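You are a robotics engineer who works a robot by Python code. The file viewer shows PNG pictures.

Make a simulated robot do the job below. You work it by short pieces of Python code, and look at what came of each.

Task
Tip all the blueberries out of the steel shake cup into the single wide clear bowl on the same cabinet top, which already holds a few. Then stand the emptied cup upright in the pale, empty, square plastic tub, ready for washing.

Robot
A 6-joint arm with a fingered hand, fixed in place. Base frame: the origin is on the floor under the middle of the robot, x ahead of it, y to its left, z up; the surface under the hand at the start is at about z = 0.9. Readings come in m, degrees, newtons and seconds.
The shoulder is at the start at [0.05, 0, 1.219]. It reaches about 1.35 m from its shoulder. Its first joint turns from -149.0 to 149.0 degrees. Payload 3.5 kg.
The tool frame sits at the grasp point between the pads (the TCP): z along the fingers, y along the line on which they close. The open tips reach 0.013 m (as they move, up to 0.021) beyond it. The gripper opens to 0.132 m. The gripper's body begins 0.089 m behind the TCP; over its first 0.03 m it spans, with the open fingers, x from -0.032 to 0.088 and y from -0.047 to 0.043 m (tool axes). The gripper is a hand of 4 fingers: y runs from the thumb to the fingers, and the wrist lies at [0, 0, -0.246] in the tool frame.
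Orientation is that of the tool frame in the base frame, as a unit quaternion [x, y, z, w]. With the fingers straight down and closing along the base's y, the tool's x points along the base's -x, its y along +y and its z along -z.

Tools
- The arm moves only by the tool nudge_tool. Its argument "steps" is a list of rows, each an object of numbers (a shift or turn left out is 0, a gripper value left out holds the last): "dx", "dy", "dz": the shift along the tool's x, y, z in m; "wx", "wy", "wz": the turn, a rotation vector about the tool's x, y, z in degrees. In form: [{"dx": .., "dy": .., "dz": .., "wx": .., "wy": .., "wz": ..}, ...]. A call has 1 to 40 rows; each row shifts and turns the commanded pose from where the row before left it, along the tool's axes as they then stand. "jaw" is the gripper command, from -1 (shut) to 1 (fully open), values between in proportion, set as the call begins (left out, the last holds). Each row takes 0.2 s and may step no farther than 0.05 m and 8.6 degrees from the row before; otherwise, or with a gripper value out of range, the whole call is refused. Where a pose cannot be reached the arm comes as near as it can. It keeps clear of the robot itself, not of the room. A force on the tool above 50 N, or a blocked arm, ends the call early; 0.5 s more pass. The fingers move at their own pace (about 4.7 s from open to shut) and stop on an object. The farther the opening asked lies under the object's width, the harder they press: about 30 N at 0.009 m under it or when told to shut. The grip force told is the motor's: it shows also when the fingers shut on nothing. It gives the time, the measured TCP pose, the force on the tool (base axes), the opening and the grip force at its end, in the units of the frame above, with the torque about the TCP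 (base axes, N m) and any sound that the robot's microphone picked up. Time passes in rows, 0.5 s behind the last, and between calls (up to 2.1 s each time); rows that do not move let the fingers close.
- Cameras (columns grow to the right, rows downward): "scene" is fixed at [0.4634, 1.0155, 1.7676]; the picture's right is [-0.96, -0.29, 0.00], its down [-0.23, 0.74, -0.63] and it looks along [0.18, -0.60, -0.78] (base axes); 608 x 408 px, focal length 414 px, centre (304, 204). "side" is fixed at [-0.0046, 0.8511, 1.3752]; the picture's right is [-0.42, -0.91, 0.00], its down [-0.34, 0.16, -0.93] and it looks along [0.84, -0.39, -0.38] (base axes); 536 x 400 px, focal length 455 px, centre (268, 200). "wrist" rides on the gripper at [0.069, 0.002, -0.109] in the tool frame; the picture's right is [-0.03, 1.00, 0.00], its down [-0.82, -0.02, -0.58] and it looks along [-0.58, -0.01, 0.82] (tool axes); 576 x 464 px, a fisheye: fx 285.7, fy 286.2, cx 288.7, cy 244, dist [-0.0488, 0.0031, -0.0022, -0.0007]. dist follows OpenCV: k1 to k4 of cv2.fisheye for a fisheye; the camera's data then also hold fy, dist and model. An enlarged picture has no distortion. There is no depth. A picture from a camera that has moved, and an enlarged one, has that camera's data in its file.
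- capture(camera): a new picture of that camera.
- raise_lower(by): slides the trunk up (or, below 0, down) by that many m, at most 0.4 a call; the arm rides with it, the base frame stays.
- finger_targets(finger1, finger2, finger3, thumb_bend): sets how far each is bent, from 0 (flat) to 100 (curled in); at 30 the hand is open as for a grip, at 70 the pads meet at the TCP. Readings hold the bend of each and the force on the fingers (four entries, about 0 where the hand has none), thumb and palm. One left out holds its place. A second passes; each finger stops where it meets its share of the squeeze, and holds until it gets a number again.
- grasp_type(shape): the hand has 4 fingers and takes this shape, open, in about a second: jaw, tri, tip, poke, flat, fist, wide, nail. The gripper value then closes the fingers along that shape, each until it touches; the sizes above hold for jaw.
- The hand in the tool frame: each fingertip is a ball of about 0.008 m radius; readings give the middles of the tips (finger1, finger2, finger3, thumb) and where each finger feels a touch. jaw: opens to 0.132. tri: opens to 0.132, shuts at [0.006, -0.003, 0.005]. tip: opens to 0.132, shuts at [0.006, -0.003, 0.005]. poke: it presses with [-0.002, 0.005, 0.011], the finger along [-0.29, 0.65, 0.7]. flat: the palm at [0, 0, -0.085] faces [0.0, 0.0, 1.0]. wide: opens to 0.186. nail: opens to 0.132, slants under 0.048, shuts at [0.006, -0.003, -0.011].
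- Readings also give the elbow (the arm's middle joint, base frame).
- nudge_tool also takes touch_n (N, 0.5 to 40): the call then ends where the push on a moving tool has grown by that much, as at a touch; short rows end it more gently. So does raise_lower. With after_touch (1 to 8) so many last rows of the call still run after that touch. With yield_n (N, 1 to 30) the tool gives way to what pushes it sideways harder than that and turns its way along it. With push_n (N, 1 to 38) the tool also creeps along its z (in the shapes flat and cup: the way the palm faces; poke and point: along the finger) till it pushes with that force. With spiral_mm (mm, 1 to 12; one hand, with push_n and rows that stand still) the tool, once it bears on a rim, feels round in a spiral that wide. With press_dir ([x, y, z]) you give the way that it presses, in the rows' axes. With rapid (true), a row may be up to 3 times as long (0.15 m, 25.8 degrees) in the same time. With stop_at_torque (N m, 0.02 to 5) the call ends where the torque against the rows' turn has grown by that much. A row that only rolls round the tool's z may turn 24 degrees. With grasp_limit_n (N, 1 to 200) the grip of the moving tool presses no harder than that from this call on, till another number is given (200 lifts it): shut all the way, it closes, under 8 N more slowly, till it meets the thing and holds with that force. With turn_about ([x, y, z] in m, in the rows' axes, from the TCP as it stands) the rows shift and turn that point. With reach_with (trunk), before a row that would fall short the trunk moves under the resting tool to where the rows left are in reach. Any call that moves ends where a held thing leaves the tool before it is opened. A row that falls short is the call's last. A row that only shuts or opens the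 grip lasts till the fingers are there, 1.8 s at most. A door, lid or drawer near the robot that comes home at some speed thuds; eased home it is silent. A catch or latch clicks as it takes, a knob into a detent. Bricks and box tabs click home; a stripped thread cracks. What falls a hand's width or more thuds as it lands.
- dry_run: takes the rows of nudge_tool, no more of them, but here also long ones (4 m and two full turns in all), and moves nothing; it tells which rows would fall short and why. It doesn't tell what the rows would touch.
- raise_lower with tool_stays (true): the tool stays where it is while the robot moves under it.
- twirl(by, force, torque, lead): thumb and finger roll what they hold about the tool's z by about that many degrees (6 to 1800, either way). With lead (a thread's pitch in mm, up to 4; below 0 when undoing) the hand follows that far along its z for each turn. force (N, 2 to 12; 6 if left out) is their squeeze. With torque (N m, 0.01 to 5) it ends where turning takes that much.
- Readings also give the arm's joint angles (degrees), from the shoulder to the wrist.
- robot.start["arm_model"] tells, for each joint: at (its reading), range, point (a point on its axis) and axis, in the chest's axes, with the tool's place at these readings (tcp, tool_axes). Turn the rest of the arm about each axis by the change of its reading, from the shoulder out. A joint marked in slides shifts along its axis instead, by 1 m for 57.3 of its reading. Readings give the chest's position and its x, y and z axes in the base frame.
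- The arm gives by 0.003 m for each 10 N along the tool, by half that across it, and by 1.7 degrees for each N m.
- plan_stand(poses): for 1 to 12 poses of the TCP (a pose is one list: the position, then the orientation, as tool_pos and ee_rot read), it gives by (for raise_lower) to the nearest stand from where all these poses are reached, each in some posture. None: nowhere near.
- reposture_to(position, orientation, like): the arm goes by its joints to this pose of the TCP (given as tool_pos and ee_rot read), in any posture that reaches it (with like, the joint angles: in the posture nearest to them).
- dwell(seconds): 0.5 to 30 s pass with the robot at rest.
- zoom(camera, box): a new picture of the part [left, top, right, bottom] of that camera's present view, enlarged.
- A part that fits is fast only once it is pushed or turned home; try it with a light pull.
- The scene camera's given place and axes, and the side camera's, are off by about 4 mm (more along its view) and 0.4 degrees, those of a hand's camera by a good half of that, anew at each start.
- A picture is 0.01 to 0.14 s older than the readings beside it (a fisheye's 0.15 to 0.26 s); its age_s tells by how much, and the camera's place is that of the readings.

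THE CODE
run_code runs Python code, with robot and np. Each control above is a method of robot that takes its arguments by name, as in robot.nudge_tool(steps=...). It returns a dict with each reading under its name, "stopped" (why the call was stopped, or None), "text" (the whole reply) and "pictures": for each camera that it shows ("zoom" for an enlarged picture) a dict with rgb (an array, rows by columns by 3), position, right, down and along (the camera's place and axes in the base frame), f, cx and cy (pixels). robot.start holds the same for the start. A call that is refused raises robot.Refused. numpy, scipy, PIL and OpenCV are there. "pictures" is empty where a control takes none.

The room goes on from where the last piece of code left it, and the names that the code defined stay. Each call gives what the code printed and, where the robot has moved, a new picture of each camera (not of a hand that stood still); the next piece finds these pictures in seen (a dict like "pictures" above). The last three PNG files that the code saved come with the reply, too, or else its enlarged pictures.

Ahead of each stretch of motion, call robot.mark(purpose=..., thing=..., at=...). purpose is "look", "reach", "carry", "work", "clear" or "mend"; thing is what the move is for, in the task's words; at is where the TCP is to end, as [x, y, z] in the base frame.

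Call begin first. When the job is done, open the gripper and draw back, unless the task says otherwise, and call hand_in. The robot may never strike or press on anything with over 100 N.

Request:
begin()

```text
The code runs in /workdir/runs/start0.
time_s: 0.0
tool_pos: [0.958, 0.1112, 0.9732]
ee_rot: [0.0, 1.0, 0.0, 0.001]
force: [0.7, 0.2, -0.4]
wrist_torque: [0.03, 0.0, -0.02]
gripper_width: 0.1321
gripper_force: 0.0
shape: jaw
bend: [30.0, 30.0, 30.0, 30.0]
finger forces: [0.0, 0.1, 0.0, 0.0, 0.0, 0.0]
fingertips: [[0.0176, 0.074, 0.0052], [-0.018, 0.0742, 0.0057], [-0.0176, -0.0734, 0.0051], [0.0187, -0.0732, 0.0055]]
joint angles: [-7.0, 0.0, 11.1, 13.9, 0.0, -90.0, -83.0]
elbow: [0.8591, 0.0966, 1.2197]
trunk travel left (down, up): [-0.884, 0.086]
chest position: [-0.0, 0.0004, 1.2197]
chest axes: [[1.0, 0.0, 0.0], [0.0, 1.0, 0.0], [0.0, 0.0, 1.0]]
at 0 s; pictures: scene, wrist, side
```

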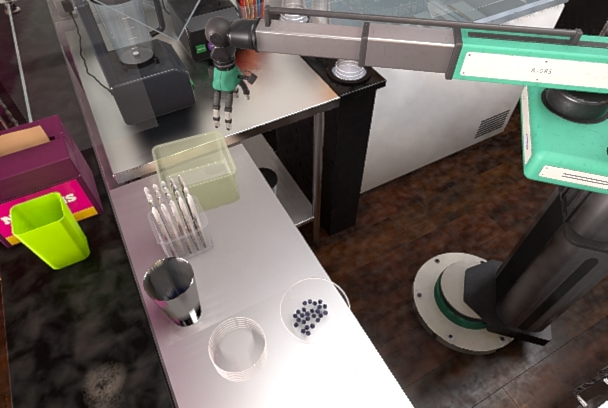

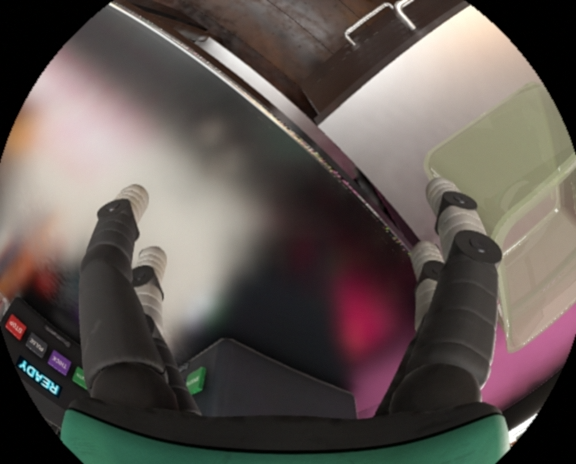

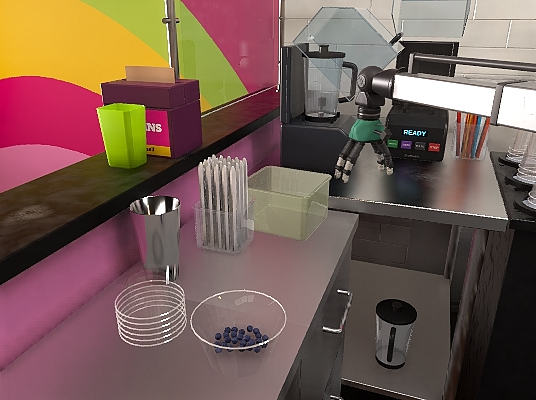

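```python
import json
s=robot.start
print(s.keys())
print(s['arm_model'])
for k,v in s['pictures'].items():
    print(k,{a:b for a,b in v.items() if a!='rgb'})
from PIL import Image
def zoom(cam,box,name):
    r=robot.zoom(camera=cam,box=box)
    p=r['pictures']['zoom']
    Image.fromarray(p['rgb']).save(name+'.png')
    print(name,p['rgb'].shape,{a:b for a,b in p.items() if a!='rgb'})
    return p
z1=zoom('scene',[90,110,390,400],'z1')
z2=zoom('side',[90,130,370,380],'z2')
```

```text
dict_keys(['stopped', 'text', 'time_s', 'tool_pos', 'ee_rot', 'force', 'wrist_torque', 'gripper_width', 'gripper_force', 'shape', 'bend', 'finger forces', 'fingertips', 'joint angles', 'elbow', 'trunk travel left (down, up)', 'chest position', 'chest axes', 'pictures', 'arm_model'])
{'at': [-6.99, 0.01, 11.08, 13.86, 0.0, -90.0, -83.01], 'range': [[-147.0, 147.0], [0.0, 0.0], [0.0, 18.0], [0.0, 18.0], [-164.0, 164.0], [-115.0, 115.0], [-172.0, 172.0]], 'point': [[0.05, 0.0, -0.11], [0.05, 0.0, 0.0], [0.5993, 0.0674, 0.0], [0.8592, 0.0992, 0.0], [0.8592, 0.0992, 0.0], [0.9585, 0.1114, 0.0], [0.9585, 0.1114, -0.065]], 'axis': [[0.0, 0.0, -1.0], [0.0, 0.0, 0.0], [0.9926, 0.1217, 0.0], [0.9926, 0.1217, 0.0], [0.9926, 0.1217, 0.0], [0.1217, -0.9926, 0.0], [0.0, -0.0001, -1.0]], 'slides': [False, False, True, True, False, False, False], 'tcp': [0.9585, 0.1114, -0.2463], 'tool_axes': [[-1.0, 0.0, 0.0], [0.0, 1.0, -0.0001], [0.0, -0.0001, -1.0]]}
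scene {'position': array([0.4634, 1.0155, 1.7676]), 'right': array([-0.9573, -0.2892,  0.    ]), 'down': array([-0.225 ,  0.7447, -0.6283]), 'along': array([ 0.1817, -0.6014, -0.778 ]), 'f': 413.5, 'cx': 304.0, 'cy': 204.0, 'age_s': 0.12}
wrist {'position': array([0.8887, 0.1127, 1.0813]), 'right': array([0.0261, 0.9997, 0.    ]), 'down': array([ 0.8164, -0.0214,  0.5772]), 'along': array([ 0.577 , -0.015 , -0.8166]), 'f': 285.7, 'cx': 288.7, 'cy': 244.0, 'fy': 286.2, 'dist': array([-0.0488,  0.0031, -0.0022, -0.0007]), 'model': 'fisheye', 'age_s': 0.213}
side {'position': array([-0.0046,  0.8511,  1.3752]), 'right': array([-0.4214, -0.9069,  0.    ]), 'down': array([-0.3428,  0.1593, -0.9258]), 'along': array([ 0.8396, -0.3901, -0.3779]), 'f': 455.4, 'cx': 268.0, 'cy': 200.0, 'age_s': 0.11}
z1 (408, 608, 3) {'position': array([0.4634, 1.0155, 1.7676]), 'right': array([-0.9573, -0.2892,  0.    ]), 'down': array([-0.225 ,  0.7447, -0.6283]), 'along': array([ 0.1817, -0.6014, -0.778 ]), 'f': 581.7, 'cx': 394.0, 'cy': 132.2, 'age_s': 0.12}
z2 (400, 536, 3) {'position': array([-0.0046,  0.8511,  1.3752]), 'right': array([-0.4214, -0.9069,  0.    ]), 'down': array([-0.3428,  0.1593, -0.9258]), 'along': array([ 0.8396, -0.3901, -0.3779]), 'f': 728.6, 'cx': 328.8, 'cy': 112.0, 'age_s': 0.11}
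at 0 s; pictures: z1.png, z2.png
```

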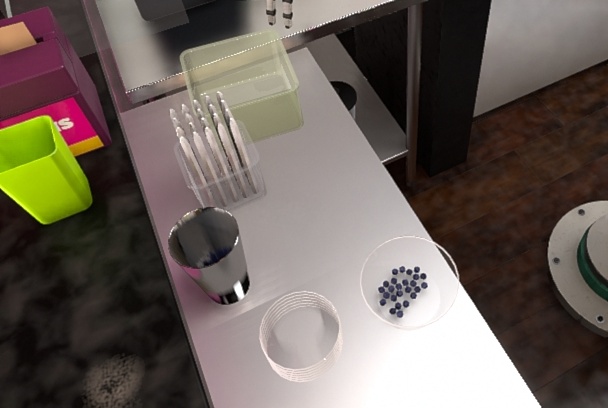

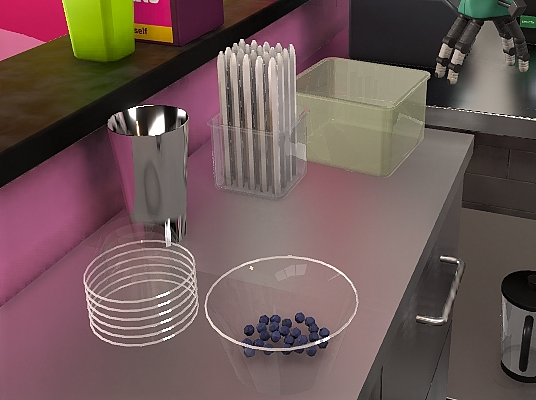

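```python
a1=zoom('scene',[120,245,240,335],'a1')
a2=zoom('scene',[250,265,380,360],'a2')
a3=zoom('scene',[120,120,280,265],'a3')
```

```text
a1 (408, 608, 3) {'position': array([0.4634, 1.0155, 1.7676]), 'right': array([-0.9573, -0.2892,  0.    ]), 'down': array([-0.225 ,  0.7447, -0.6283]), 'along': array([ 0.1817, -0.6014, -0.778 ]), 'f': 1874.4, 'cx': 866.1, 'cy': -185.9, 'age_s': 0.12}
a2 (408, 608, 3) {'position': array([0.4634, 1.0155, 1.7676]), 'right': array([-0.9573, -0.2892,  0.    ]), 'down': array([-0.225 ,  0.7447, -0.6283]), 'along': array([ 0.1817, -0.6014, -0.778 ]), 'f': 1775.8, 'cx': 256.8, 'cy': -262.0, 'age_s': 0.12}
a3 (408, 608, 3) {'position': array([0.4634, 1.0155, 1.7676]), 'right': array([-0.9573, -0.2892,  0.    ]), 'down': array([-0.225 ,  0.7447, -0.6283]), 'along': array([ 0.1817, -0.6014, -0.778 ]), 'f': 1163.4, 'cx': 596.6, 'cy': 236.4, 'age_s': 0.12}
at 0 s; pictures: a1.png, a2.png, a3.png
```

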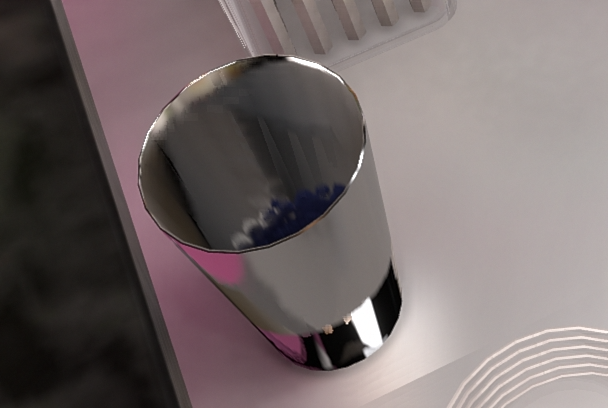

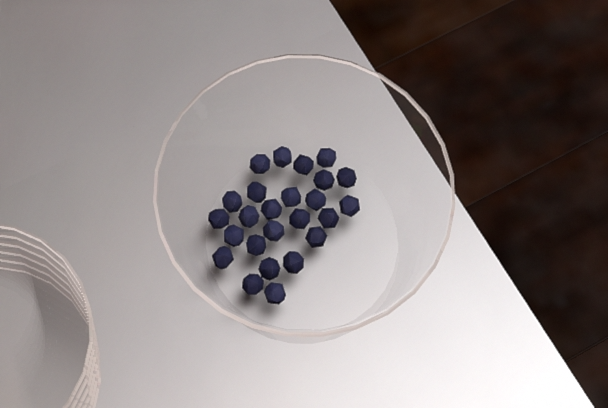

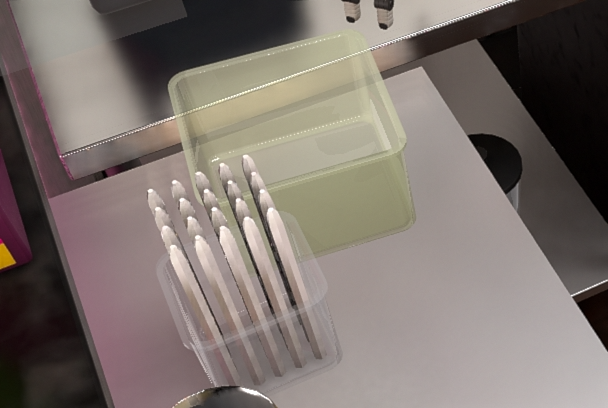

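```python
b1=zoom('side',[90,185,230,300],'b1')
b2=zoom('side',[170,275,310,390],'b2')
b3=zoom('side',[185,140,345,265],'b3')
```

```text
b1 (400, 536, 3) {'position': array([-0.0046,  0.8511,  1.3752]), 'right': array([-0.4214, -0.9069,  0.    ]), 'down': array([-0.3428,  0.1593, -0.9258]), 'along': array([ 0.8396, -0.3901, -0.3779]), 'f': 1584.0, 'cx': 643.7, 'cy': 52.2, 'age_s': 0.11}
b2 (400, 536, 3) {'position': array([-0.0046,  0.8511,  1.3752]), 'right': array([-0.4214, -0.9069,  0.    ]), 'down': array([-0.3428,  0.1593, -0.9258]), 'along': array([ 0.8396, -0.3901, -0.3779]), 'f': 1584.0, 'cx': 365.4, 'cy': -260.9, 'age_s': 0.11}
b3 (400, 536, 3) {'position': array([-0.0046,  0.8511,  1.3752]), 'right': array([-0.4214, -0.9069,  0.    ]), 'down': array([-0.3428,  0.1593, -0.9258]), 'along': array([ 0.8396, -0.3901, -0.3779]), 'f': 1457.2, 'cx': 277.6, 'cy': 192.0, 'age_s': 0.11}
at 0 s; pictures: b1.png, b2.png, b3.png
```

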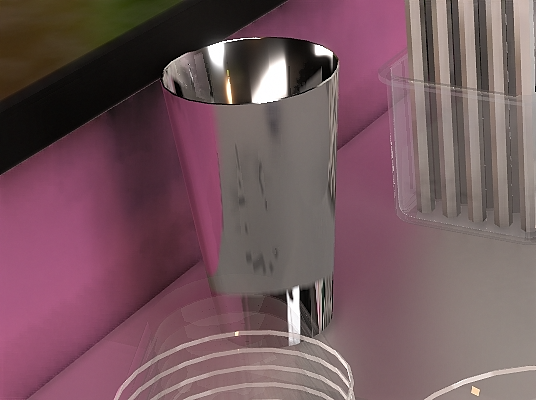

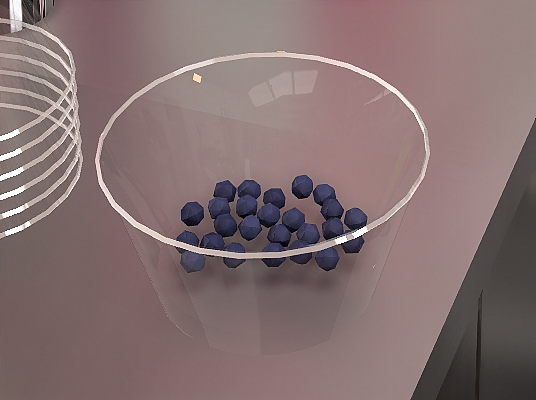

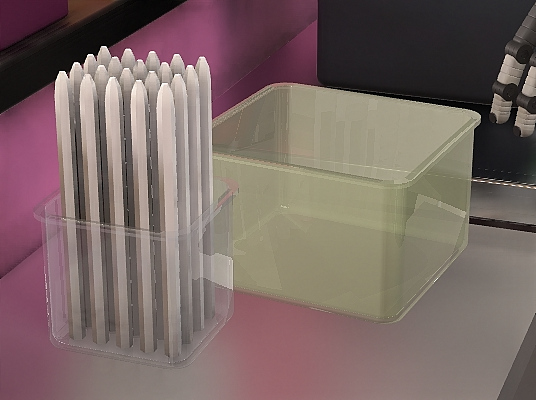

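```python
from scipy.optimize import least_squares
from scipy.spatial.transform import Rotation as Rot
def ray(p,u,v):
    d=p['along']+p['right']*(u-p['cx'])/p['f']+p['down']*(v-p['cy'])/p['f']
    return np.array(p['position']),d/np.linalg.norm(d)
def proj(p,X):
    X=np.atleast_2d(X)-p['position']
    z=X@p['along']
    return np.c_[p['cx']+p['f']*(X@p['right'])/z,p['cy']+p['f']*(X@p['down'])/z]
def onz(p,u,v,z):
    o,d=ray(p,u,v); return o+d*(z-o[2])/d[2]
def tri(*obs):
    A=np.zeros((3,3));b=np.zeros(3)
    R=[ray(*o) for o in obs]
    for o,d in R:
        M=np.eye(3)-np.outer(d,d);A+=M;b+=M@o
    X=np.linalg.solve(A,b)
    return X,[round(float(np.linalg.norm(np.cross(X-o,d))),4) for o,d in R]
def fitc(obs,x0):
    def f(x):
        r=[]
        for p,pts in obs:
            for u,v in pts:
                P=onz(p,u,v,x[2]); r.append(np.hypot(P[0]-x[0],P[1]-x[1])-x[3])
        return r
    s=least_squares(f,x0); return s.x.round(4),np.round(s.fun,4)
np.set_printoptions(suppress=True,precision=4,linewidth=160)
print('cup',fitc([(a1,[(139,175),(160,114),(200,78),(275,56),(330,70),(358,102),(365,140),(349,187),(300,232),(240,251),(190,245),(152,217)]),(b1,[(162,79),(190,53),(260,38),(320,44),(338,62),(320,84),(280,100),(225,104),(180,96)])],[.8,.6,1.0,.05]))
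print('bowl',fitc([(a2,[(155,195),(178,122),(230,73),(300,56),(378,75),(432,125),(453,195),(432,262),(380,314),(305,334),(230,316),(175,262)]),(b2,[(98,157),(130,100),(200,64),(280,55),(360,71),(412,110),(428,150),(405,201),(340,240),(260,255),(170,240),(115,205)])],[.55,.6,.95,.08]))
print('berry',tri((a2,275,293),(b2,193,260)),tri((a2,326,157),(b2,324,195)),tri((a2,326,157),(b2,302,186)),tri((a2,349,205),(b2,352,241)))
print('tub',tri((a3,172,78),(b3,282,84)),tri((a3,356,32),(b3,479,115)),tri((a3,406,147),(b3,403,185)),tri((a3,414,224),(b3,390,321)))
sc=s['pictures']['scene'];sd=s['pictures']['side']
print('corner',tri((a3,421,67),(z2,473,135)))
```

```text
cup (array([0.8419, 0.7041, 1.026 , 0.0489]), array([ 0.0005,  0.0002, -0.0004, -0.0007, -0.0002, -0.0002,  0.0001,  0.0005,  0.0002,  0.0003,  0.0006,  0.0008, -0.0005, -0.0011, -0.0002,  0.0015,  0.0001,
       -0.0007,  0.0011, -0.0007, -0.001 ]))
bowl (array([0.5518, 0.6427, 0.9356, 0.0736]), array([ 0.0004, -0.0004,  0.0008,  0.0008,  0.0013,  0.0014,  0.0011, -0.0008, -0.0005, -0.0001,  0.0005, -0.    ,  0.0007,  0.0004, -0.0001, -0.0013, -0.0012,
       -0.0013,  0.    , -0.    , -0.0008, -0.0006, -0.0006,  0.0006]))
berry (array([0.5559, 0.6775, 0.8804]), [0.0003, 0.0003]) (array([0.5486, 0.6118, 0.9027]), [0.0039, 0.0039]) (array([0.5473, 0.6204, 0.9138]), [0.0069, 0.0069]) (array([0.5316, 0.6144, 0.883 ]), [0.0061, 0.0061])
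tub (array([1.1047, 0.3325, 0.9774]), [0.0012, 0.0012]) (array([0.959 , 0.2201, 0.9785]), [0.0004, 0.0004]) (array([0.8477, 0.355 , 0.9796]), [0.0004, 0.0004]) (array([0.8536, 0.3579, 0.8673]), [0.0005, 0.0005])
corner (array([0.9373, 0.1369, 0.8611]), [0.0008, 0.0008])
at 0 s; pictures: none, as the robot has not moved
```

```python
zc=0.861
print('front edge',onz(a2,330,0,zc),onz(a2,592,408,zc),onz(b2,412,400,zc),onz(b2,535,117,zc))
print('back edge (side)',onz(b1,25,398,zc),onz(b1,200,261,zc),onz(b1,385,112,zc))
print('cup base',[onz(a1,u,v,zc) for u,v in [(402,300),(385,345),(330,371),(290,360)]],[onz(b1,u,v,zc) for u,v in [(333,318),(312,337),(295,343)]])
print('straw tips',tri((a3,273,208),(b3,165,84)),tri((a3,247,155),(b3,202,58)),tri((a3,174,247),(b3,62,72)),tri((a3,150,189),(b3,104,47)))
c1=zoom('scene',[190,300,290,395],'c1')
c2=zoom('side',[95,255,215,365],'c2')
c3=zoom('side',[0,40,300,300],'c3')
```

```text
front edge [0.5769 0.4913 0.861 ] [0.3885 0.6806 0.861 ] [0.4558 0.6154 0.861 ] [0.6074 0.4653 0.861 ]
back edge (side) [0.8193 0.8501 0.861 ] [0.9339 0.7328 0.861 ] [1.1107 0.5572 0.861 ]
cup base [array([0.8107, 0.691 , 0.861 ]), array([0.8083, 0.7156, 0.861 ]), array([0.8287, 0.736 , 0.861 ]), array([0.8506, 0.7366, 0.861 ])] [array([0.8292, 0.6722, 0.861 ]), array([0.8136, 0.6891, 0.861 ]), array([0.8114, 0.6998, 0.861 ])]
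straw tips (array([0.877 , 0.5245, 1.0718]), [0.0007, 0.0007]) (array([0.9235, 0.4788, 1.0712]), [0.0006, 0.0006]) (array([0.9319, 0.5804, 1.0714]), [0.0002, 0.0002]) (array([0.9807, 0.5333, 1.0705]), [0.0002, 0.0002])
c1 (408, 608, 3) {'position': array([0.4634, 1.0155, 1.7676]), 'right': array([-0.9573, -0.2892,  0.    ]), 'down': array([-0.225 ,  0.7447, -0.6283]), 'along': array([ 0.1817, -0.6014, -0.778 ]), 'f': 1775.8, 'cx': 578.9, 'cy': -412.3, 'age_s': 0.12}
c2 (400, 536, 3) {'position': array([-0.0046,  0.8511,  1.3752]), 'right': array([-0.4214, -0.9069,  0.    ]), 'down': array([-0.3428,  0.1593, -0.9258]), 'along': array([ 0.8396, -0.3901, -0.3779]), 'f': 1656.0, 'cx': 678.9, 'cy': -200.0, 'age_s': 0.11}
c3 (400, 536, 3) {'position': array([-0.0046,  0.8511,  1.3752]), 'right': array([-0.4214, -0.9069,  0.    ]), 'down': array([-0.3428,  0.1593, -0.9258]), 'along': array([ 0.8396, -0.3901, -0.3779]), 'f': 700.6, 'cx': 412.3, 'cy': 246.2, 'age_s': 0.11}
at 0 s; pictures: c1.png, c2.png, c3.png
```

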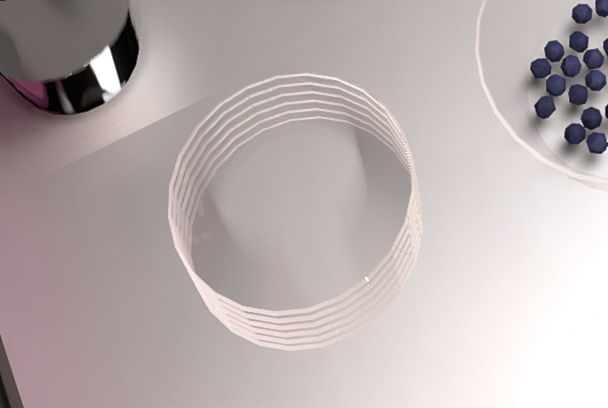

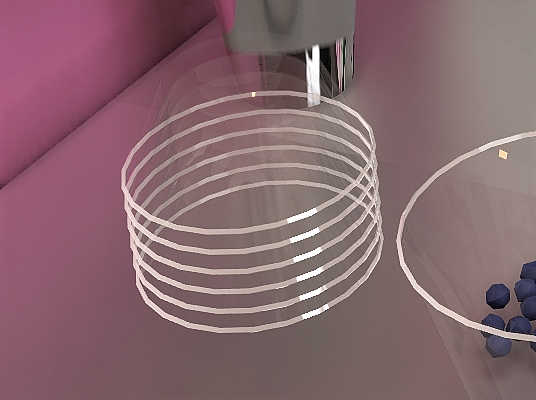

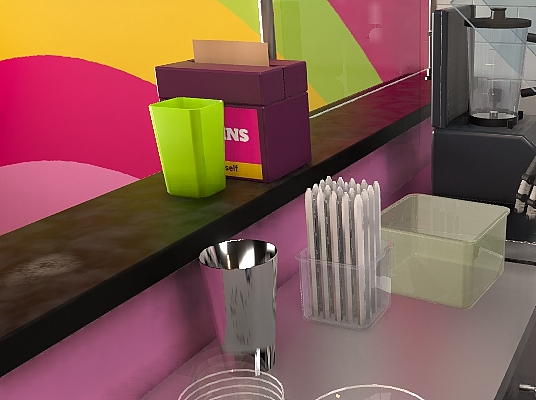

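```python
print('lid top ring',fitc([(c1,[(169,205),(190,135),(240,90),(305,74),(370,97),(405,140),(412,190),(385,262),(330,302),(270,313),(215,295),(180,255)]),(c2,[(123,183),(150,135),(210,103),(270,93),(340,104),(374,143),(350,187),(290,219),(215,232),(150,218)])],[.65,.78,.9,.05]))
print('lid bottom ring',fitc([(c1,[(300,349),(360,332),(410,275),(422,225),(240,336),(320,117)]),(c2,[(136,280),(165,316),(240,331),(315,313),(368,275),(383,238),(280,182)])],[.65,.78,.86,.05]))
def plane(p,a,b):
    o,d1=ray(p,*a);_,d2=ray(p,*b);n=np.cross(d1,d2);n/=np.linalg.norm(n);return n,n@o
def line(P1,P2):
    d=np.cross(P1[0],P2[0]);d/=np.linalg.norm(d)
    X=np.linalg.solve(np.array([P1[0],P2[0],d]),[P1[1],P2[1],d@np.array([.84,.7,1.0])]);return X,d
N=np.array([1,1,0])/2**.5;U=np.array([-1,1,0])/2**.5
def cf(X): X=np.array(X);return np.array([X@U,X@N,X[2]]).round(4)
# ledge top edge
for sa,sb in [(((55,0),(175,408)),((0,133),(235,0))),(((64,0),(190,408)),((0,172),(283,0)))]:
    X,d=line(plane(a1,*sa),plane(b1,*sb));print(X,d,cf(X))
for nm,X in dict(cup=[0.8419,0.7041,1.026],bowl=[0.5518,0.6427,0.9356],s1=[0.877,0.5245,1.07],s2=[0.9235,0.4788,1.07],s3=[0.9319,0.5804,1.07],s4=[0.9807,0.5333,1.07],t1=[1.1047,0.3325,0.9774],t2=[0.959,0.2201,0.9785],t3=[0.8477,0.355,0.9796],tcp=s['tool_pos'],sh=[.05,0,1.219]).items(): print(nm,cf(X))
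d1=zoom('scene',[150,0,330,140],'d1')
d2=zoom('side',[300,40,480,200],'d2')
d3=zoom('scene',[0,60,260,300],'d3')
```

```text
lid top ring (array([0.687 , 0.7559, 0.9183, 0.058 ]), array([ 0.0004,  0.0008,  0.0003,  0.    , -0.0004,  0.0006,  0.0005,  0.0013,  0.0003,  0.0005,  0.0007,  0.0006, -0.0003, -0.0014, -0.0008, -0.0007,  0.0002,
        0.0008, -0.0006, -0.0017, -0.0008, -0.0002]))
lid bottom ring (array([0.6854, 0.7562, 0.8652, 0.0583]), array([ 0.0002,  0.0008, -0.    , -0.0003,  0.0009, -0.0001, -0.0001, -0.0008, -0.0006, -0.0005,  0.0003,  0.001 , -0.0008]))
[0.8857 0.7447 1.0344] [-0.6973  0.7167 -0.0033] [-0.0998  1.1529  1.0344]
[0.884  0.7436 1.0169] [-0.7022  0.712  -0.0072] [-0.0993  1.1509  1.0169]
cup [-0.0974  1.0932  1.026 ]
bowl [0.0643 0.8446 0.9356]
s1 [-0.2493  0.991   1.07  ]
s2 [-0.3145  0.9916  1.07  ]
s3 [-0.2485  1.0694  1.07  ]
s4 [-0.3164  1.0706  1.07  ]
t1 [-0.546   1.0163  0.9774]
t2 [-0.5225  0.8337  0.9785]
t3 [-0.3484  0.8504  0.9796]
tcp [-0.5988  0.756   0.9732]
sh [-0.0354  0.0354  1.219 ]
d1 (408, 608, 3) {'position': array([0.4634, 1.0155, 1.7676]), 'right': array([-0.9573, -0.2892,  0.    ]), 'down': array([-0.225 ,  0.7447, -0.6283]), 'along': array([ 0.1817, -0.6014, -0.778 ]), 'f': 1205.0, 'cx': 490.5, 'cy': 594.5, 'age_s': 0.12}
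d2 (400, 536, 3) {'position': array([-0.0046,  0.8511,  1.3752]), 'right': array([-0.4214, -0.9069,  0.    ]), 'down': array([-0.3428,  0.1593, -0.9258]), 'along': array([ 0.8396, -0.3901, -0.3779]), 'f': 1138.5, 'cx': -37.0, 'cy': 400.0, 'age_s': 0.11}
d3 (408, 608, 3) {'position': array([0.4634, 1.0155, 1.7676]), 'right': array([-0.9573, -0.2892,  0.    ]), 'down': array([-0.225 ,  0.7447, -0.6283]), 'along': array([ 0.1817, -0.6014, -0.778 ]), 'f': 702.9, 'cx': 516.8, 'cy': 244.8, 'age_s': 0.12}
at 0 s; pictures: d1.png, d2.png, d3.png
```

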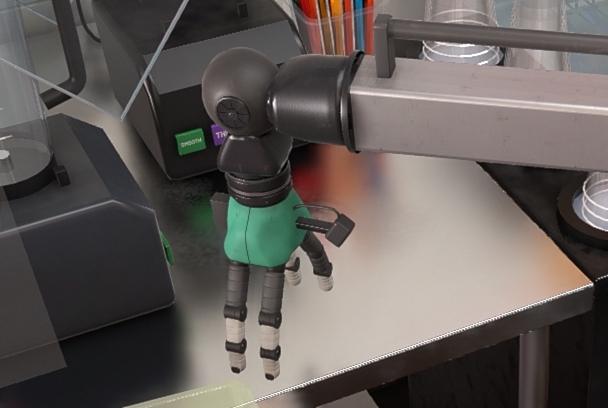

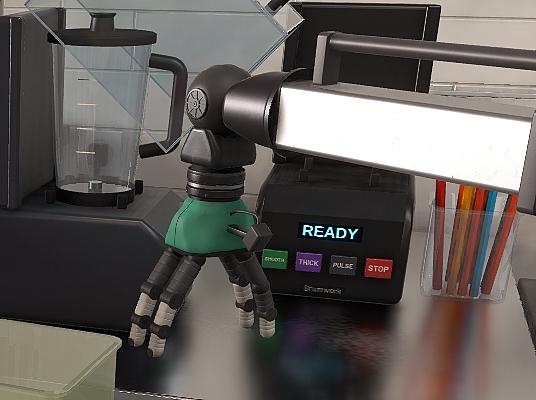

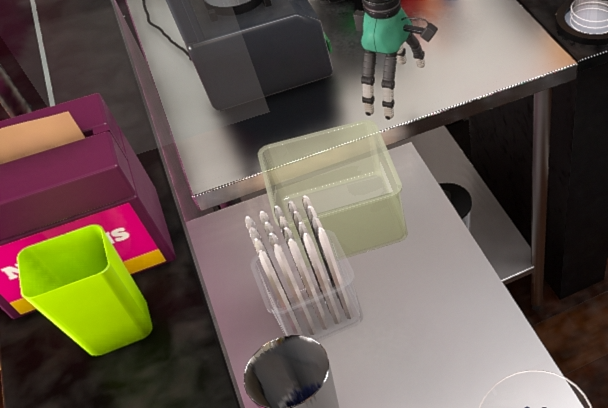

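```python
for st in ([dict(dz=-0.05)],[dict(dz=-0.08)],[dict(dz=-0.15)],[dict(dz=0.3)],[dict(wy=-45)]):
    r=robot.dry_run(steps=st);print(st,r['text'])
e1=zoom('scene',[185,55,275,140],'e1')
e2=zoom('side',[320,105,410,190],'e2')
```

```text
[{'dz': -0.05}] would fall short: row 1 (row 1: the arm can't take that pose from this posture; short by 0.05 m and 0.0 degrees; the last pose is in reach with the trunk moved by 0.05 m; with reach_with the robot looks for a place from which the rows are in reach)
fingertips at the last pose, as now bent (base frame): [[0.94, 0.185, 1.018], [0.976, 0.185, 1.018], [0.976, 0.037, 1.018], [0.94, 0.037, 1.018]]
[{'dz': -0.08}] would fall short: row 1 (row 1: the arm can't take that pose from this posture; short by 0.08 m and 0.0 degrees; no clear posture reaches the last pose from here; with reach_with the robot looks for a place from which the rows are in reach)
fingertips at the last pose, as now bent (base frame): [[0.94, 0.185, 1.048], [0.976, 0.185, 1.048], [0.976, 0.037, 1.048], [0.94, 0.037, 1.048]]
[{'dz': -0.15}] would fall short: row 1 (row 1: the arm can't take that pose from this posture; short by 0.15 m and 0.0 degrees; no clear posture reaches the last pose from here; with reach_with the robot looks for a place from which the rows are in reach)
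fingertips at the last pose, as now bent (base frame): [[0.94, 0.185, 1.118], [0.976, 0.185, 1.118], [0.976, 0.037, 1.118], [0.94, 0.037, 1.118]]
[{'dz': 0.3}] would fall short: row 1 (row 1: the arm can't take that pose from this posture; short by 0.3 m and 0.0 degrees; the last pose is in reach with the trunk moved by -0.3 m; with reach_with the robot looks for a place from which the rows are in reach)
fingertips at the last pose, as now bent (base frame): [[0.94, 0.185, 0.668], [0.976, 0.185, 0.668], [0.976, 0.037, 0.668], [0.94, 0.037, 0.668]]
[{'wy': -45}] would fall short: row 1 (row 1: the arm can't take that pose from this posture; short by 0.002 m and 38.0 degrees; no clear posture reaches the last pose from here; with reach_with the robot looks for a place from which the rows are in reach)
fingertips at the last pose, as now bent (base frame): [[0.949, 0.185, 0.956], [0.975, 0.185, 0.982], [0.975, 0.037, 0.982], [0.949, 0.037, 0.956]]
e1 (408, 608, 3) {'position': array([0.4634, 1.0155, 1.7676]), 'right': array([-0.9573, -0.2892,  0.    ]), 'down': array([-0.225 ,  0.7447, -0.6283]), 'along': array([ 0.1817, -0.6014, -0.778 ]), 'f': 1984.7, 'cx': 659.2, 'cy': 715.2, 'age_s': 0.12}
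e2 (400, 536, 3) {'position': array([-0.0046,  0.8511,  1.3752]), 'right': array([-0.4214, -0.9069,  0.    ]), 'down': array([-0.3428,  0.1593, -0.9258]), 'along': array([ 0.8396, -0.3901, -0.3779]), 'f': 2143.0, 'cx': -188.5, 'cy': 447.1, 'age_s': 0.11}
at 0 s; pictures: scene, wrist, side, e1.png, e2.png
```

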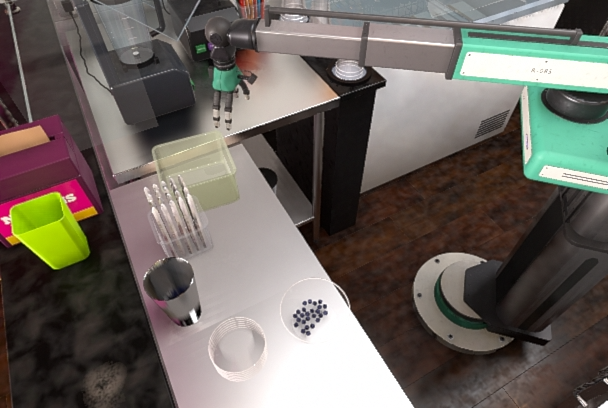

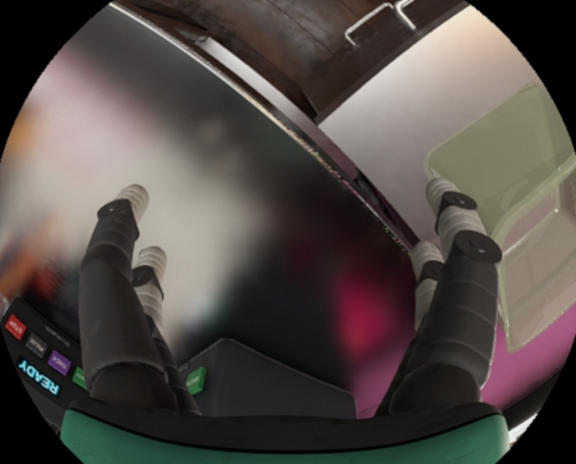

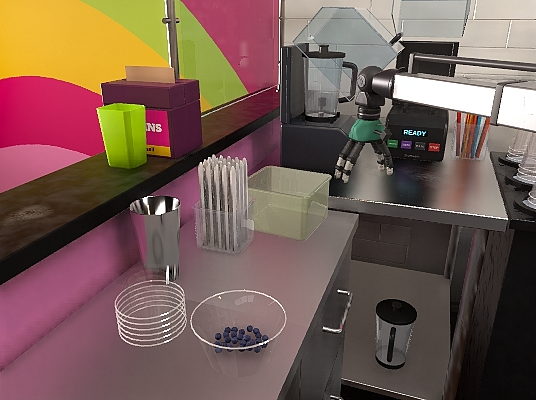

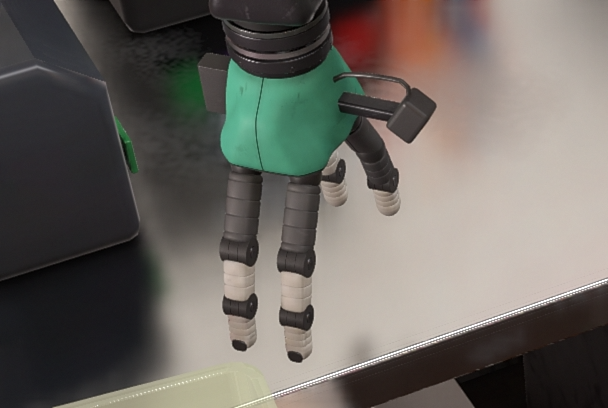

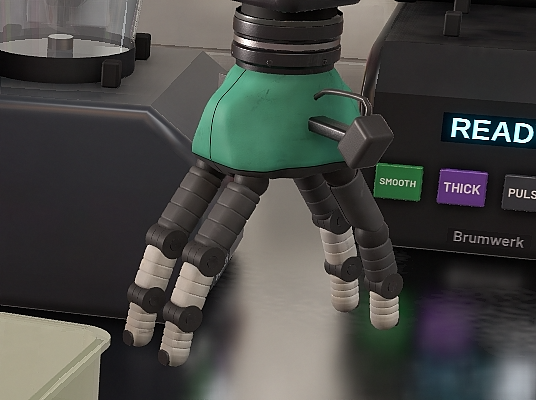

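```python
R0=Rot.from_quat(s['ee_rot']);P0=np.array(s['tool_pos'])
for nm,a,b in [('tip',(298,350),(175,352)),('dip',(297,318),(182,316)),('pip',(297,261),(203,256)),('base',(303,183),(243,187)),('cam',(412,115),(365,141))]:
    X,e=tri((e1,*a),(e2,*b));print(nm,X,e,R0.inv().apply(X-P0))
X,e=tri((e1,389,204),(e2,385,315));print('thumb',R0.inv().apply(X-P0),e)
X,e=tri((e1,337,195),(e2,345,298));print('f3',R0.inv().apply(X-P0),e)
X,e=tri((e1,243,338),(e2,139,333));print('f2',R0.inv().apply(X-P0),e)
f1=zoom('scene',[145,125,250,215],'f1')
f2=zoom('side',[235,155,340,250],'f2')
f3=zoom('wrist',[400,60,576,360],'f3')
```

```text
tip [0.9438 0.185  0.9669] [0.0011, 0.0011] [0.0142 0.0738 0.0063]
dip [0.9429 0.1819 0.9886] [0.0003, 0.0003] [ 0.0151  0.0707 -0.0155]
pip [0.9427 0.1705 1.0224] [0.0001, 0.0001] [ 0.0152  0.0593 -0.0493]
base [0.9445 0.1451 1.059 ] [0.0004, 0.0004] [ 0.0134  0.0339 -0.0858]
cam [0.8854 0.1121 1.0951] [0.0005, 0.0005] [ 0.0724  0.0009 -0.122 ]
thumb [ 0.0147 -0.0741  0.0048] [0.0004, 0.0004]
f3 [-0.0217 -0.0733  0.005 ] [0.0004, 0.0004]
f2 [-0.0225  0.0737  0.0064] [0.0008, 0.0008]
f1 (408, 608, 3) {'position': array([0.4634, 1.0155, 1.7676]), 'right': array([-0.9573, -0.2892,  0.    ]), 'down': array([-0.225 ,  0.7447, -0.6283]), 'along': array([ 0.1817, -0.6014, -0.778 ]), 'f': 1874.4, 'cx': 786.8, 'cy': 358.1, 'age_s': 0.12}
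f2 (400, 536, 3) {'position': array([-0.0046,  0.8511,  1.3752]), 'right': array([-0.4214, -0.9069,  0.    ]), 'down': array([-0.3428,  0.1593, -0.9258]), 'along': array([ 0.8396, -0.3901, -0.3779]), 'f': 1917.4, 'cx': 185.9, 'cy': 189.5, 'age_s': 0.11}
f3 (576, 576, 3) {'position': array([0.8887, 0.1127, 1.0813]), 'right': array([0.0261, 0.9997, 0.    ]), 'down': array([ 0.8164, -0.0214,  0.5772]), 'along': array([ 0.577 , -0.015 , -0.8166]), 'f': 134.3, 'cx': 287.8, 'cy': 287.8, 'age_s': 0.213}
at 0 s; pictures: f1.png, f2.png, f3.png
```

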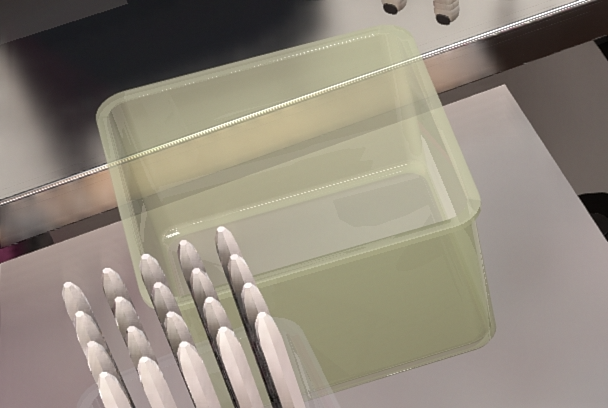

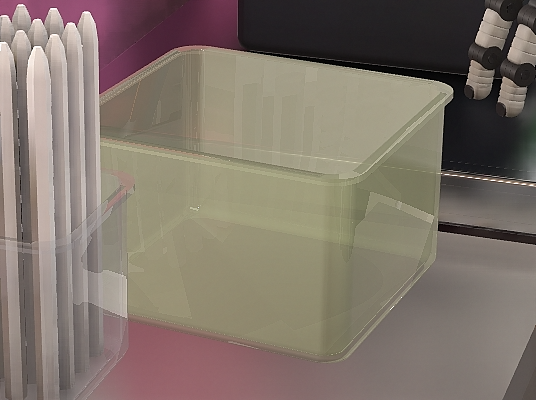

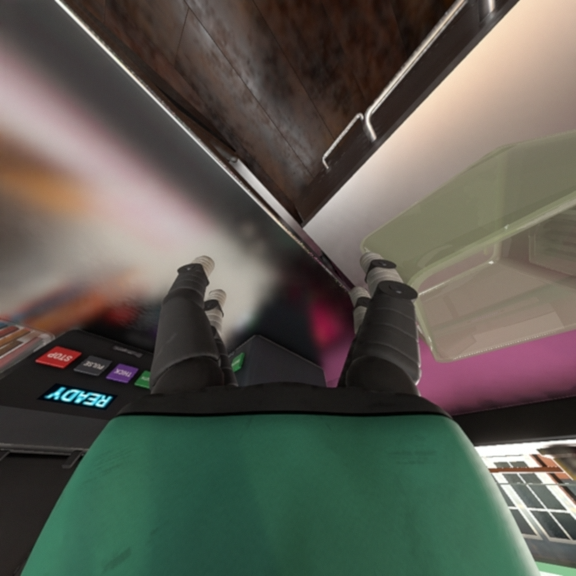

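```python
print('blender',onz(d1,174,304,0.9),onz(sc,127,124,0.9),'lid',tri((d1,123,121),(d2,145,158)),'btn',tri((d1,190,141),(d2,276,262)))
# tub rectangle (outer rim)
E={'far':[(f1,130,87),(f1,250,58),(f1,375,28),(f2,215,47),(f2,330,63),(f2,432,80)],
   'front':[(f1,421,52),(f1,450,122),(f1,476,187),(f2,445,104),(f2,400,143),(f2,368,171)],
   'near':[(f1,450,230),(f1,380,250),(f1,300,272),(f2,320,183),(f2,220,164),(f2,120,146)],
   'back':[(f1,99,130),(f1,118,205),(f1,137,277),(f2,165,54),(f2,105,91)]}
def ft(x):
    c=x[:2];a=x[2];e1_=np.array([np.cos(a),np.sin(a)]);e2_=np.array([-np.sin(a),np.cos(a)]);r=[]
    for k,(e,sg,hw) in dict(far=(e2_,-1,x[4]),near=(e2_,1,x[4]),front=(e1_,-1,x[3]),back=(e1_,1,x[3])).items():
        for o in E[k]: r.append(sg*(onz(*o,x[5])[:2]-c)@e-hw)
    return r
so=least_squares(ft,[.976,.344,.7,.1,.1,.979]);print('tub',so.x,np.degrees(so.x[2]),np.abs(so.fun).max())
L=0.2463;SH=np.array([.05,0,0])
def Rz(a):return Rot.from_euler('z',a,degrees=True)
def Ry(a):return Rot.from_euler('y',a,degrees=True)
def Rx(a):return Rot.from_euler('x',a,degrees=True)
RH=Rot.from_matrix(np.array([[0,0,1],[0,-1,0],[1,0,0]]).T)  # z ahead, x up
def pose_j(az,rad,zw,pitch,j7,j5=0):
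    R=Rz(az)*Rx(j5)*Ry(pitch)*RH*Rz(j7-90)
    W=SH+Rz(az).apply([rad,0,0])+[0,0,zw]
    return W+R.apply([0,0,L]),R
def rows(poses):
    out=[]
    for (Pa,Ra),(Pb,Rb) in zip(poses[:-1],poses[1:]):
        d=Ra.inv().apply(Pb-Pa);w=np.degrees((Ra.inv()*Rb).as_rotvec())
        out.append(dict(dx=float(d[0]),dy=float(d[1]),dz=float(d[2]),wx=float(w[0]),wy=float(w[1]),wz=float(w[2])))
    return out
def mx(rs): return max(np.linalg.norm([r['dx'],r['dy'],r['dz']]) for r in rs),max(np.linalg.norm([r['wx'],r['wy'],r['wz']]) for r in rs)
def ss(t,a=0,b=1):
    t=np.clip((t-a)/(b-a),0,1);return t*t*(3-2*t)
print(pose_j(6.99,0.9153,1.2197,90,-83.01)[0],pose_j(6.99,0.9153,1.2197,90,-83.01)[1].as_quat())
tips0=np.array(s['fingertips'])
path=[]
for t in np.linspace(0,1,37):
    pitch=90-60*ss(t,0,.7)
    az=6.99+(41.75-6.99)*ss(t,.2,.95)
    rt=0.9153-0.04*ss(t,0,.35)+0.075*ss(t,.7,1)
    rad=rt-L*np.cos(np.radians(pitch))
    path.append(pose_j(az,rad,1.2197,pitch,-83.01+173.01*ss(t,0,.95)))
for P,R in path[::2]:
    T=np.array([cf(x) for x in P+R.apply(tips0)]);print(cf(P),'tips u',T[:,0].min(),T[:,0].max(),'n',T[:,1].max(),'z',T[:,2].min())
rs=rows(path);print(mx(rs));print(robot.dry_run(steps=rs)['text']);print(path[-1][0]+path[-1][1].apply(tips0))
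```

```text
blender [1.1383 0.0393 0.9   ] [1.3027 0.1938 0.9   ] lid (array([1.1222, 0.083 , 1.1406]), [0.011, 0.011]) btn (array([ 1.2285, -0.2105,  0.9472]), [0.0002, 0.0002])
tub [0.9758 0.3459 0.6714 0.0984 0.0949 0.9796] 38.467465293181256 0.0030944760858779563
[0.9585 0.1114 0.9734] [0. 1. 0. 0.]
[-0.599   0.7565  0.9734] tips u -0.6633 -0.5342 n 0.8217 z 0.9677
[-0.5973  0.7544  0.9734] tips u -0.6605 -0.5338 n 0.8208 z 0.9674
[-0.5931  0.749   0.974 ] tips u -0.6528 -0.5335 n 0.8186 z 0.966
[-0.5876  0.7419  0.9762] tips u -0.6409 -0.5349 n 0.8151 z 0.9642
[-0.5807  0.7354  0.981 ] tips u -0.6248 -0.538 n 0.8109 z 0.9624
[-0.5644  0.7382  0.9895] tips u -0.5974 -0.5334 n 0.8128 z 0.9618
[-0.5389  0.7517  1.0019] tips u -0.5599 -0.5206 n 0.8231 z 0.9639
[-0.5057  0.7735  1.0179] tips u -0.534 -0.4804 n 0.8424 z 0.9703
[-0.4642  0.7984  1.0362] tips u -0.5038 -0.428 n 0.86 z 0.9824
[-0.416   0.8236  1.0552] tips u -0.466 -0.3694 n 0.8745 z 0.9957
[-0.363   0.847   1.0728] tips u -0.4224 -0.307 n 0.8862 z 1.0105
[-0.3077  0.8672  1.0868] tips u -0.375 -0.2436 n 0.8959 z 1.027
[-0.2528  0.8832  1.0951] tips u -0.3257 -0.1828 n 0.9042 z 1.0423
[-0.2014  0.896   1.0966] tips u -0.2773 -0.1281 n 0.9123 z 1.0533
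[-0.1575  0.9147  1.0966] tips u -0.2339 -0.0833 n 0.9294 z 1.0628
[-0.1224  0.9377  1.0966] tips u -0.198 -0.0487 n 0.9544 z 1.0709
[-0.0985  0.9603  1.0966] tips u -0.1729 -0.0255 n 0.9781 z 1.0765
[-0.0889  0.9774  1.0966] tips u -0.1636 -0.0154 n 0.9956 z 1.0781
[-0.0892  0.9841  1.0966] tips u -0.1639 -0.0157 n 1.0024 z 1.0781
(np.float64(0.030457464888499167), np.float64(7.194315952770353))
every row is in reach
fingertips at the last pose, as now bent (base frame): [[0.818, 0.587, 1.109], [0.805, 0.575, 1.078], [0.707, 0.685, 1.077], [0.72, 0.697, 1.109]]
[[0.8182 0.5864 1.1092]
 [0.8054 0.5747 1.0781]
 [0.7068 0.6846 1.0788]
 [0.7208 0.6968 1.11  ]]
at 0 s; pictures: scene, wrist, side
```

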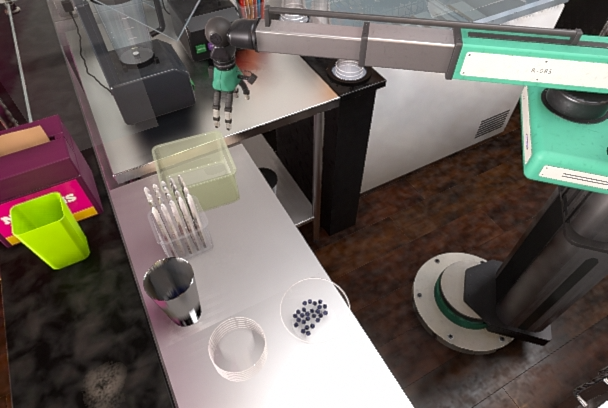

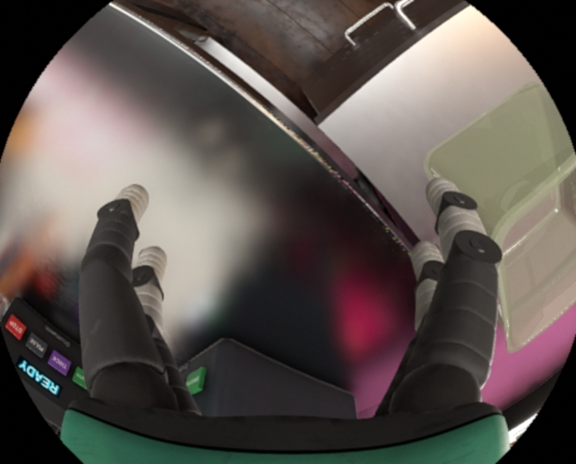

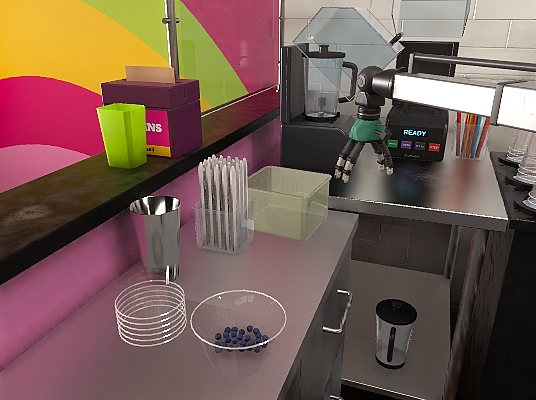

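```python
ZC=0.861
CUP=np.array([0.8405,0.7041]);BOWL=np.array([0.5508,0.6427]);LID=np.array([0.685,0.756]);TUB=np.array([0.9735,0.3459]);TA=38.47
def hand_spheres(op=0.132):
    k=(0.132-op)/(0.132-0.088)
    J0=np.array([[.030,-.092],[.059,-.049],[.071,-.0155],[.074,.005]]);J1=np.array([[.030,-.092],[.053,-.046],[.056,-.010],[.052,.012]])
    J=J0+k*(J1-J0);S=[]
    for sx in(-1,1):
        for sy in(-1,1):
            for i,r in enumerate([.012,.011,.009]):
                for t in np.linspace(0,1,5):
                    q=J[i]*(1-t)+J[i+1]*t;S.append([sx*.018,sy*q[0],q[1],r])
            for z in(-.10,-.125):S.append([sx*.022,sy*.033,z,.015]);S.append([sx*.022,0,z,.015])
    for z in(-.15,-.175):S.append([0,0,z,.036])
    S+=[[0,0,-.2,.046],[0,0,-L,.055],[.074,0,-.121,.02],[.05,0,-.125,.015]]
    return np.array(S)
def sd_box(X,c,ang,h,z0,z1):
    q=Rz(-ang).apply(X-np.r_[c,(z0+z1)/2]);d=np.abs(q)-np.r_[h,(z1-z0)/2]
    return np.linalg.norm(np.maximum(d,0),axis=1)+np.minimum(d.max(1),0)
def sd_seg2(Q,a,b):
    a=np.array(a);b=np.array(b);t=np.clip((Q-a)@(b-a)/((b-a)@(b-a)),0,1);return np.linalg.norm(Q-a-t[:,None]*(b-a),axis=1)
def rz_(X,c):return np.c_[np.linalg.norm(X[:,:2]-c,axis=1),X[:,2]]
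def un(u,n):return (u*U+n*N)[:2]
def sd_tub(X):
    q=Rz(-TA).apply(X-np.r_[TUB,0]);d=np.abs(q[:,:2])-(.092-.012)
    d2=np.linalg.norm(np.maximum(d,0),axis=1)+np.minimum(d.max(1),0)-.012
    return sd_seg2(np.c_[d2,X[:,2]],[-.004,ZC],[0,.975])-.005
OBS=dict(tub=sd_tub,
 straws=lambda X:np.minimum(sd_box(X,un(-.282,1.03),45,[.048,.042],ZC,1.074),sd_box(X,un(-.282,1.03),45,[.064,.056],ZC,.985)),
 bowl=lambda X:sd_seg2(rz_(X,BOWL),[.05,ZC],[.0736,.9356])-.0015,
 lids=lambda X:np.minimum(sd_seg2(rz_(X,LID),[.059,ZC],[.059,.93]),sd_seg2(rz_(X,LID),[.059,.93],[.03,.965])),
 ledge=lambda X:np.minimum(sd_box(X,un(0,1.35),45,[.2,2],1.0,1.04),1.18-X@N),
 top=lambda X:sd_box(X,un(.4,.968),45,[.212,.97],0,ZC))
def clear(P,R,S,obs=None):
    X=P+R.apply(S[:,:3]);return {k:round(float((f(X)-S[:,3]).min()),4) for k,f in (obs or OBS).items()}
def minclear(path,S,obs=None):
    C=[clear(P,R,S,obs) for P,R in path];return {k:min(c[k] for c in C) for k in C[0]}
AZC=np.degrees(np.arctan2(CUP[1],CUP[0]-.05));RC=np.hypot(CUP[0]-.05,CUP[1]);print(AZC,RC)
path=[]
for t in np.linspace(0,1,37):
    pitch=90-60*ss(t,0,.58)
    az=6.99+(AZC-6.99)*ss(t,.22,.93)
    rt=0.9153-0.05*ss(t,0,.3)+0.09*ss(t,.6,1)
    rad=rt-L*np.cos(np.radians(pitch))
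    path.append(pose_j(az,rad,1.2197,pitch,-83.01+173.01*ss(t,0,.95)))
HS=hand_spheres()
print(minclear(path,HS));rs=rows(path);print(mx(rs))
print(clear(path[-1][0]-[0,0,.11],path[-1][1],HS))
print(path[-1][0])
```

```text
41.69152144285225 1.0586061873992614
{'tub': 0.0249, 'straws': 0.0486, 'bowl': 0.1459, 'lids': 0.1124, 'ledge': 0.1504, 'top': 0.0983}
(np.float64(0.030752373261141466), np.float64(7.42817009375424))
{'tub': 0.1773, 'straws': 0.0529, 'bowl': 0.0722, 'lids': 0.0264, 'ledge': 0.1344, 'top': 0.0985}
[0.7634 0.6354 1.0965]
at 0 s; pictures: none, as the robot has not moved
```

```python
def show(r):
    print({k:r[k] for k in ['stopped','time_s','tool_pos','ee_rot','force','wrist_torque','gripper_width','gripper_force','bend','finger forces','joint angles','chest position'] if k in r})
robot.mark(purpose='reach',thing='steel shake cup',at=[float(x) for x in path[-1][0]-[0,0,.111]])
r=robot.nudge_tool(steps=rs,jaw=1);show(r)
if r['stopped'] is None and np.linalg.norm(np.array(r['tool_pos'])-path[-1][0])<0.006:
    w0=r['pictures'].get('wrist')
    r=robot.raise_lower(by=-0.111);show(r)
```

```text
{'stopped': None, 'time_s': 7.5, 'tool_pos': [0.764, 0.6346, 1.0961], 'ee_rot': [0.81, 0.307, 0.467, -0.178], 'force': [-0.8, 0.4, -0.3], 'wrist_torque': [0.02, -0.01, -0.01], 'gripper_width': 0.1321, 'gripper_force': 0.0, 'bend': [30.0, 30.0, 30.0, 30.0], 'finger forces': [0.0, 0.0, 0.0, 0.0, 0.0, 0.0], 'joint angles': [-41.7, 0.0, 6.4, 8.7, -0.1, -30.1, 90.2], 'chest position': [-0.0, 0.0004, 1.2198]}
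{'stopped': None, 'time_s': 9.3, 'tool_pos': [0.7626, 0.6363, 0.9836], 'ee_rot': [0.81, 0.308, 0.467, -0.178], 'force': [-0.2, 0.6, 0.4], 'wrist_torque': [0.03, 0.0, -0.01], 'gripper_width': 0.1321, 'gripper_force': 0.0, 'bend': [30.0, 30.0, 30.0, 30.0], 'finger forces': [0.0, 0.0, 0.0, 0.0, 0.0, 0.0], 'joint angles': [-41.7, 0.0, 6.3, 8.7, -0.1, -30.0, 90.2], 'chest position': [0.0015, 0.0006, 1.1086]}
at 9 s; pictures: scene, wrist, side
```

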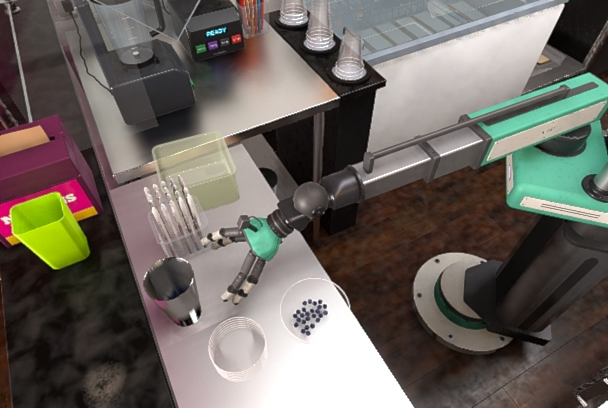

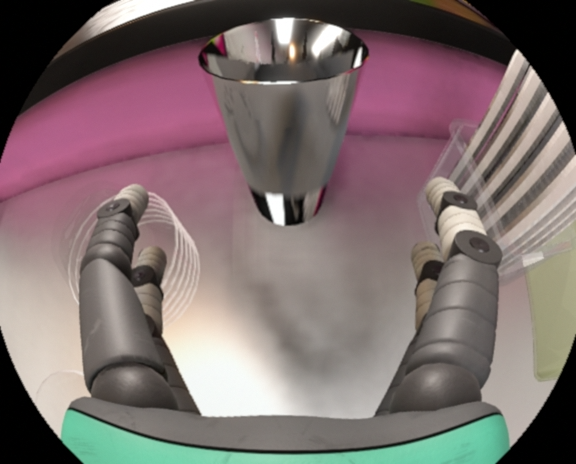

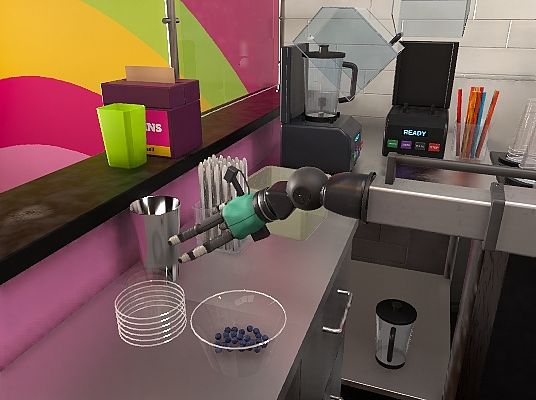

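```python
import cv2
from PIL import ImageDraw
def fproj(p,X):
    X=np.atleast_2d(X)-p['position'];c=np.c_[X@p['right'],X@p['down'],X@p['along']]
    rr=np.hypot(c[:,0],c[:,1]);th=np.arctan2(rr,c[:,2]);k=p['dist']
    td=th*(1+k[0]*th**2+k[1]*th**4+k[2]*th**6+k[3]*th**8)
    return np.c_[p['cx']+p['f']*td*c[:,0]/rr,p['cy']+p['fy']*td*c[:,1]/rr]
_ray=ray
def ray(p,u,v):
    if p.get('model')!='fisheye': return _ray(p,u,v)
    x=(u-p['cx'])/p['f'];y=(v-p['cy'])/p['fy'];td=np.hypot(x,y);th=td;k=p['dist']
    for i in range(30): th=td/(1+k[0]*th**2+k[1]*th**4+k[2]*th**6+k[3]*th**8)
    d=p['along']*np.cos(th)+np.sin(th)*(p['right']*x+p['down']*y)/td
    return np.array(p['position']),d/np.linalg.norm(d)
def pj(p,X): return fproj(p,X) if p.get('model')=='fisheye' else proj(p,X)
def circ(c,r,a=(0,0,1),n=48):
    a=np.array(a,float);e=np.cross(a,[1,.3,.1]);e/=np.linalg.norm(e);g=np.cross(a,e);t=np.linspace(0,2*np.pi,n,endpoint=False)
    return np.array(c)+r*(np.outer(np.cos(t),e)+np.outer(np.sin(t),g))
def over(p,pts,name,k=2):
    im=Image.fromarray(p['rgb']);im=im.resize((im.width*k,im.height*k),Image.BICUBIC);d=ImageDraw.Draw(im)
    if pts is not None:
        for u,v in pj(p,pts)*k: d.ellipse([u-1.5,v-1.5,u+1.5,v+1.5],fill=(0,255,0))
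    im.save(name+'.png')
def pose(r): return np.array(r['tool_pos']),Rot.from_quat(r['ee_rot'])
w1=seen['wrist'];P,R=pose(r);T=P+R.apply(r['fingertips'])
pts=np.r_[circ(np.r_[CUP,1.026],.0489),circ(np.r_[CUP,ZC],.033),T]
g1=robot.zoom(camera='scene',box=[135,200,315,330])['pictures']['zoom'];g2=robot.zoom(camera='side',box=[120,155,300,290])['pictures']['zoom']
over(w1,pts,'o1');over(g1,pts,'o2');over(g2,pts,'o3')
```

```text
at 9 s; pictures: o1.png, o2.png, o3.png
```

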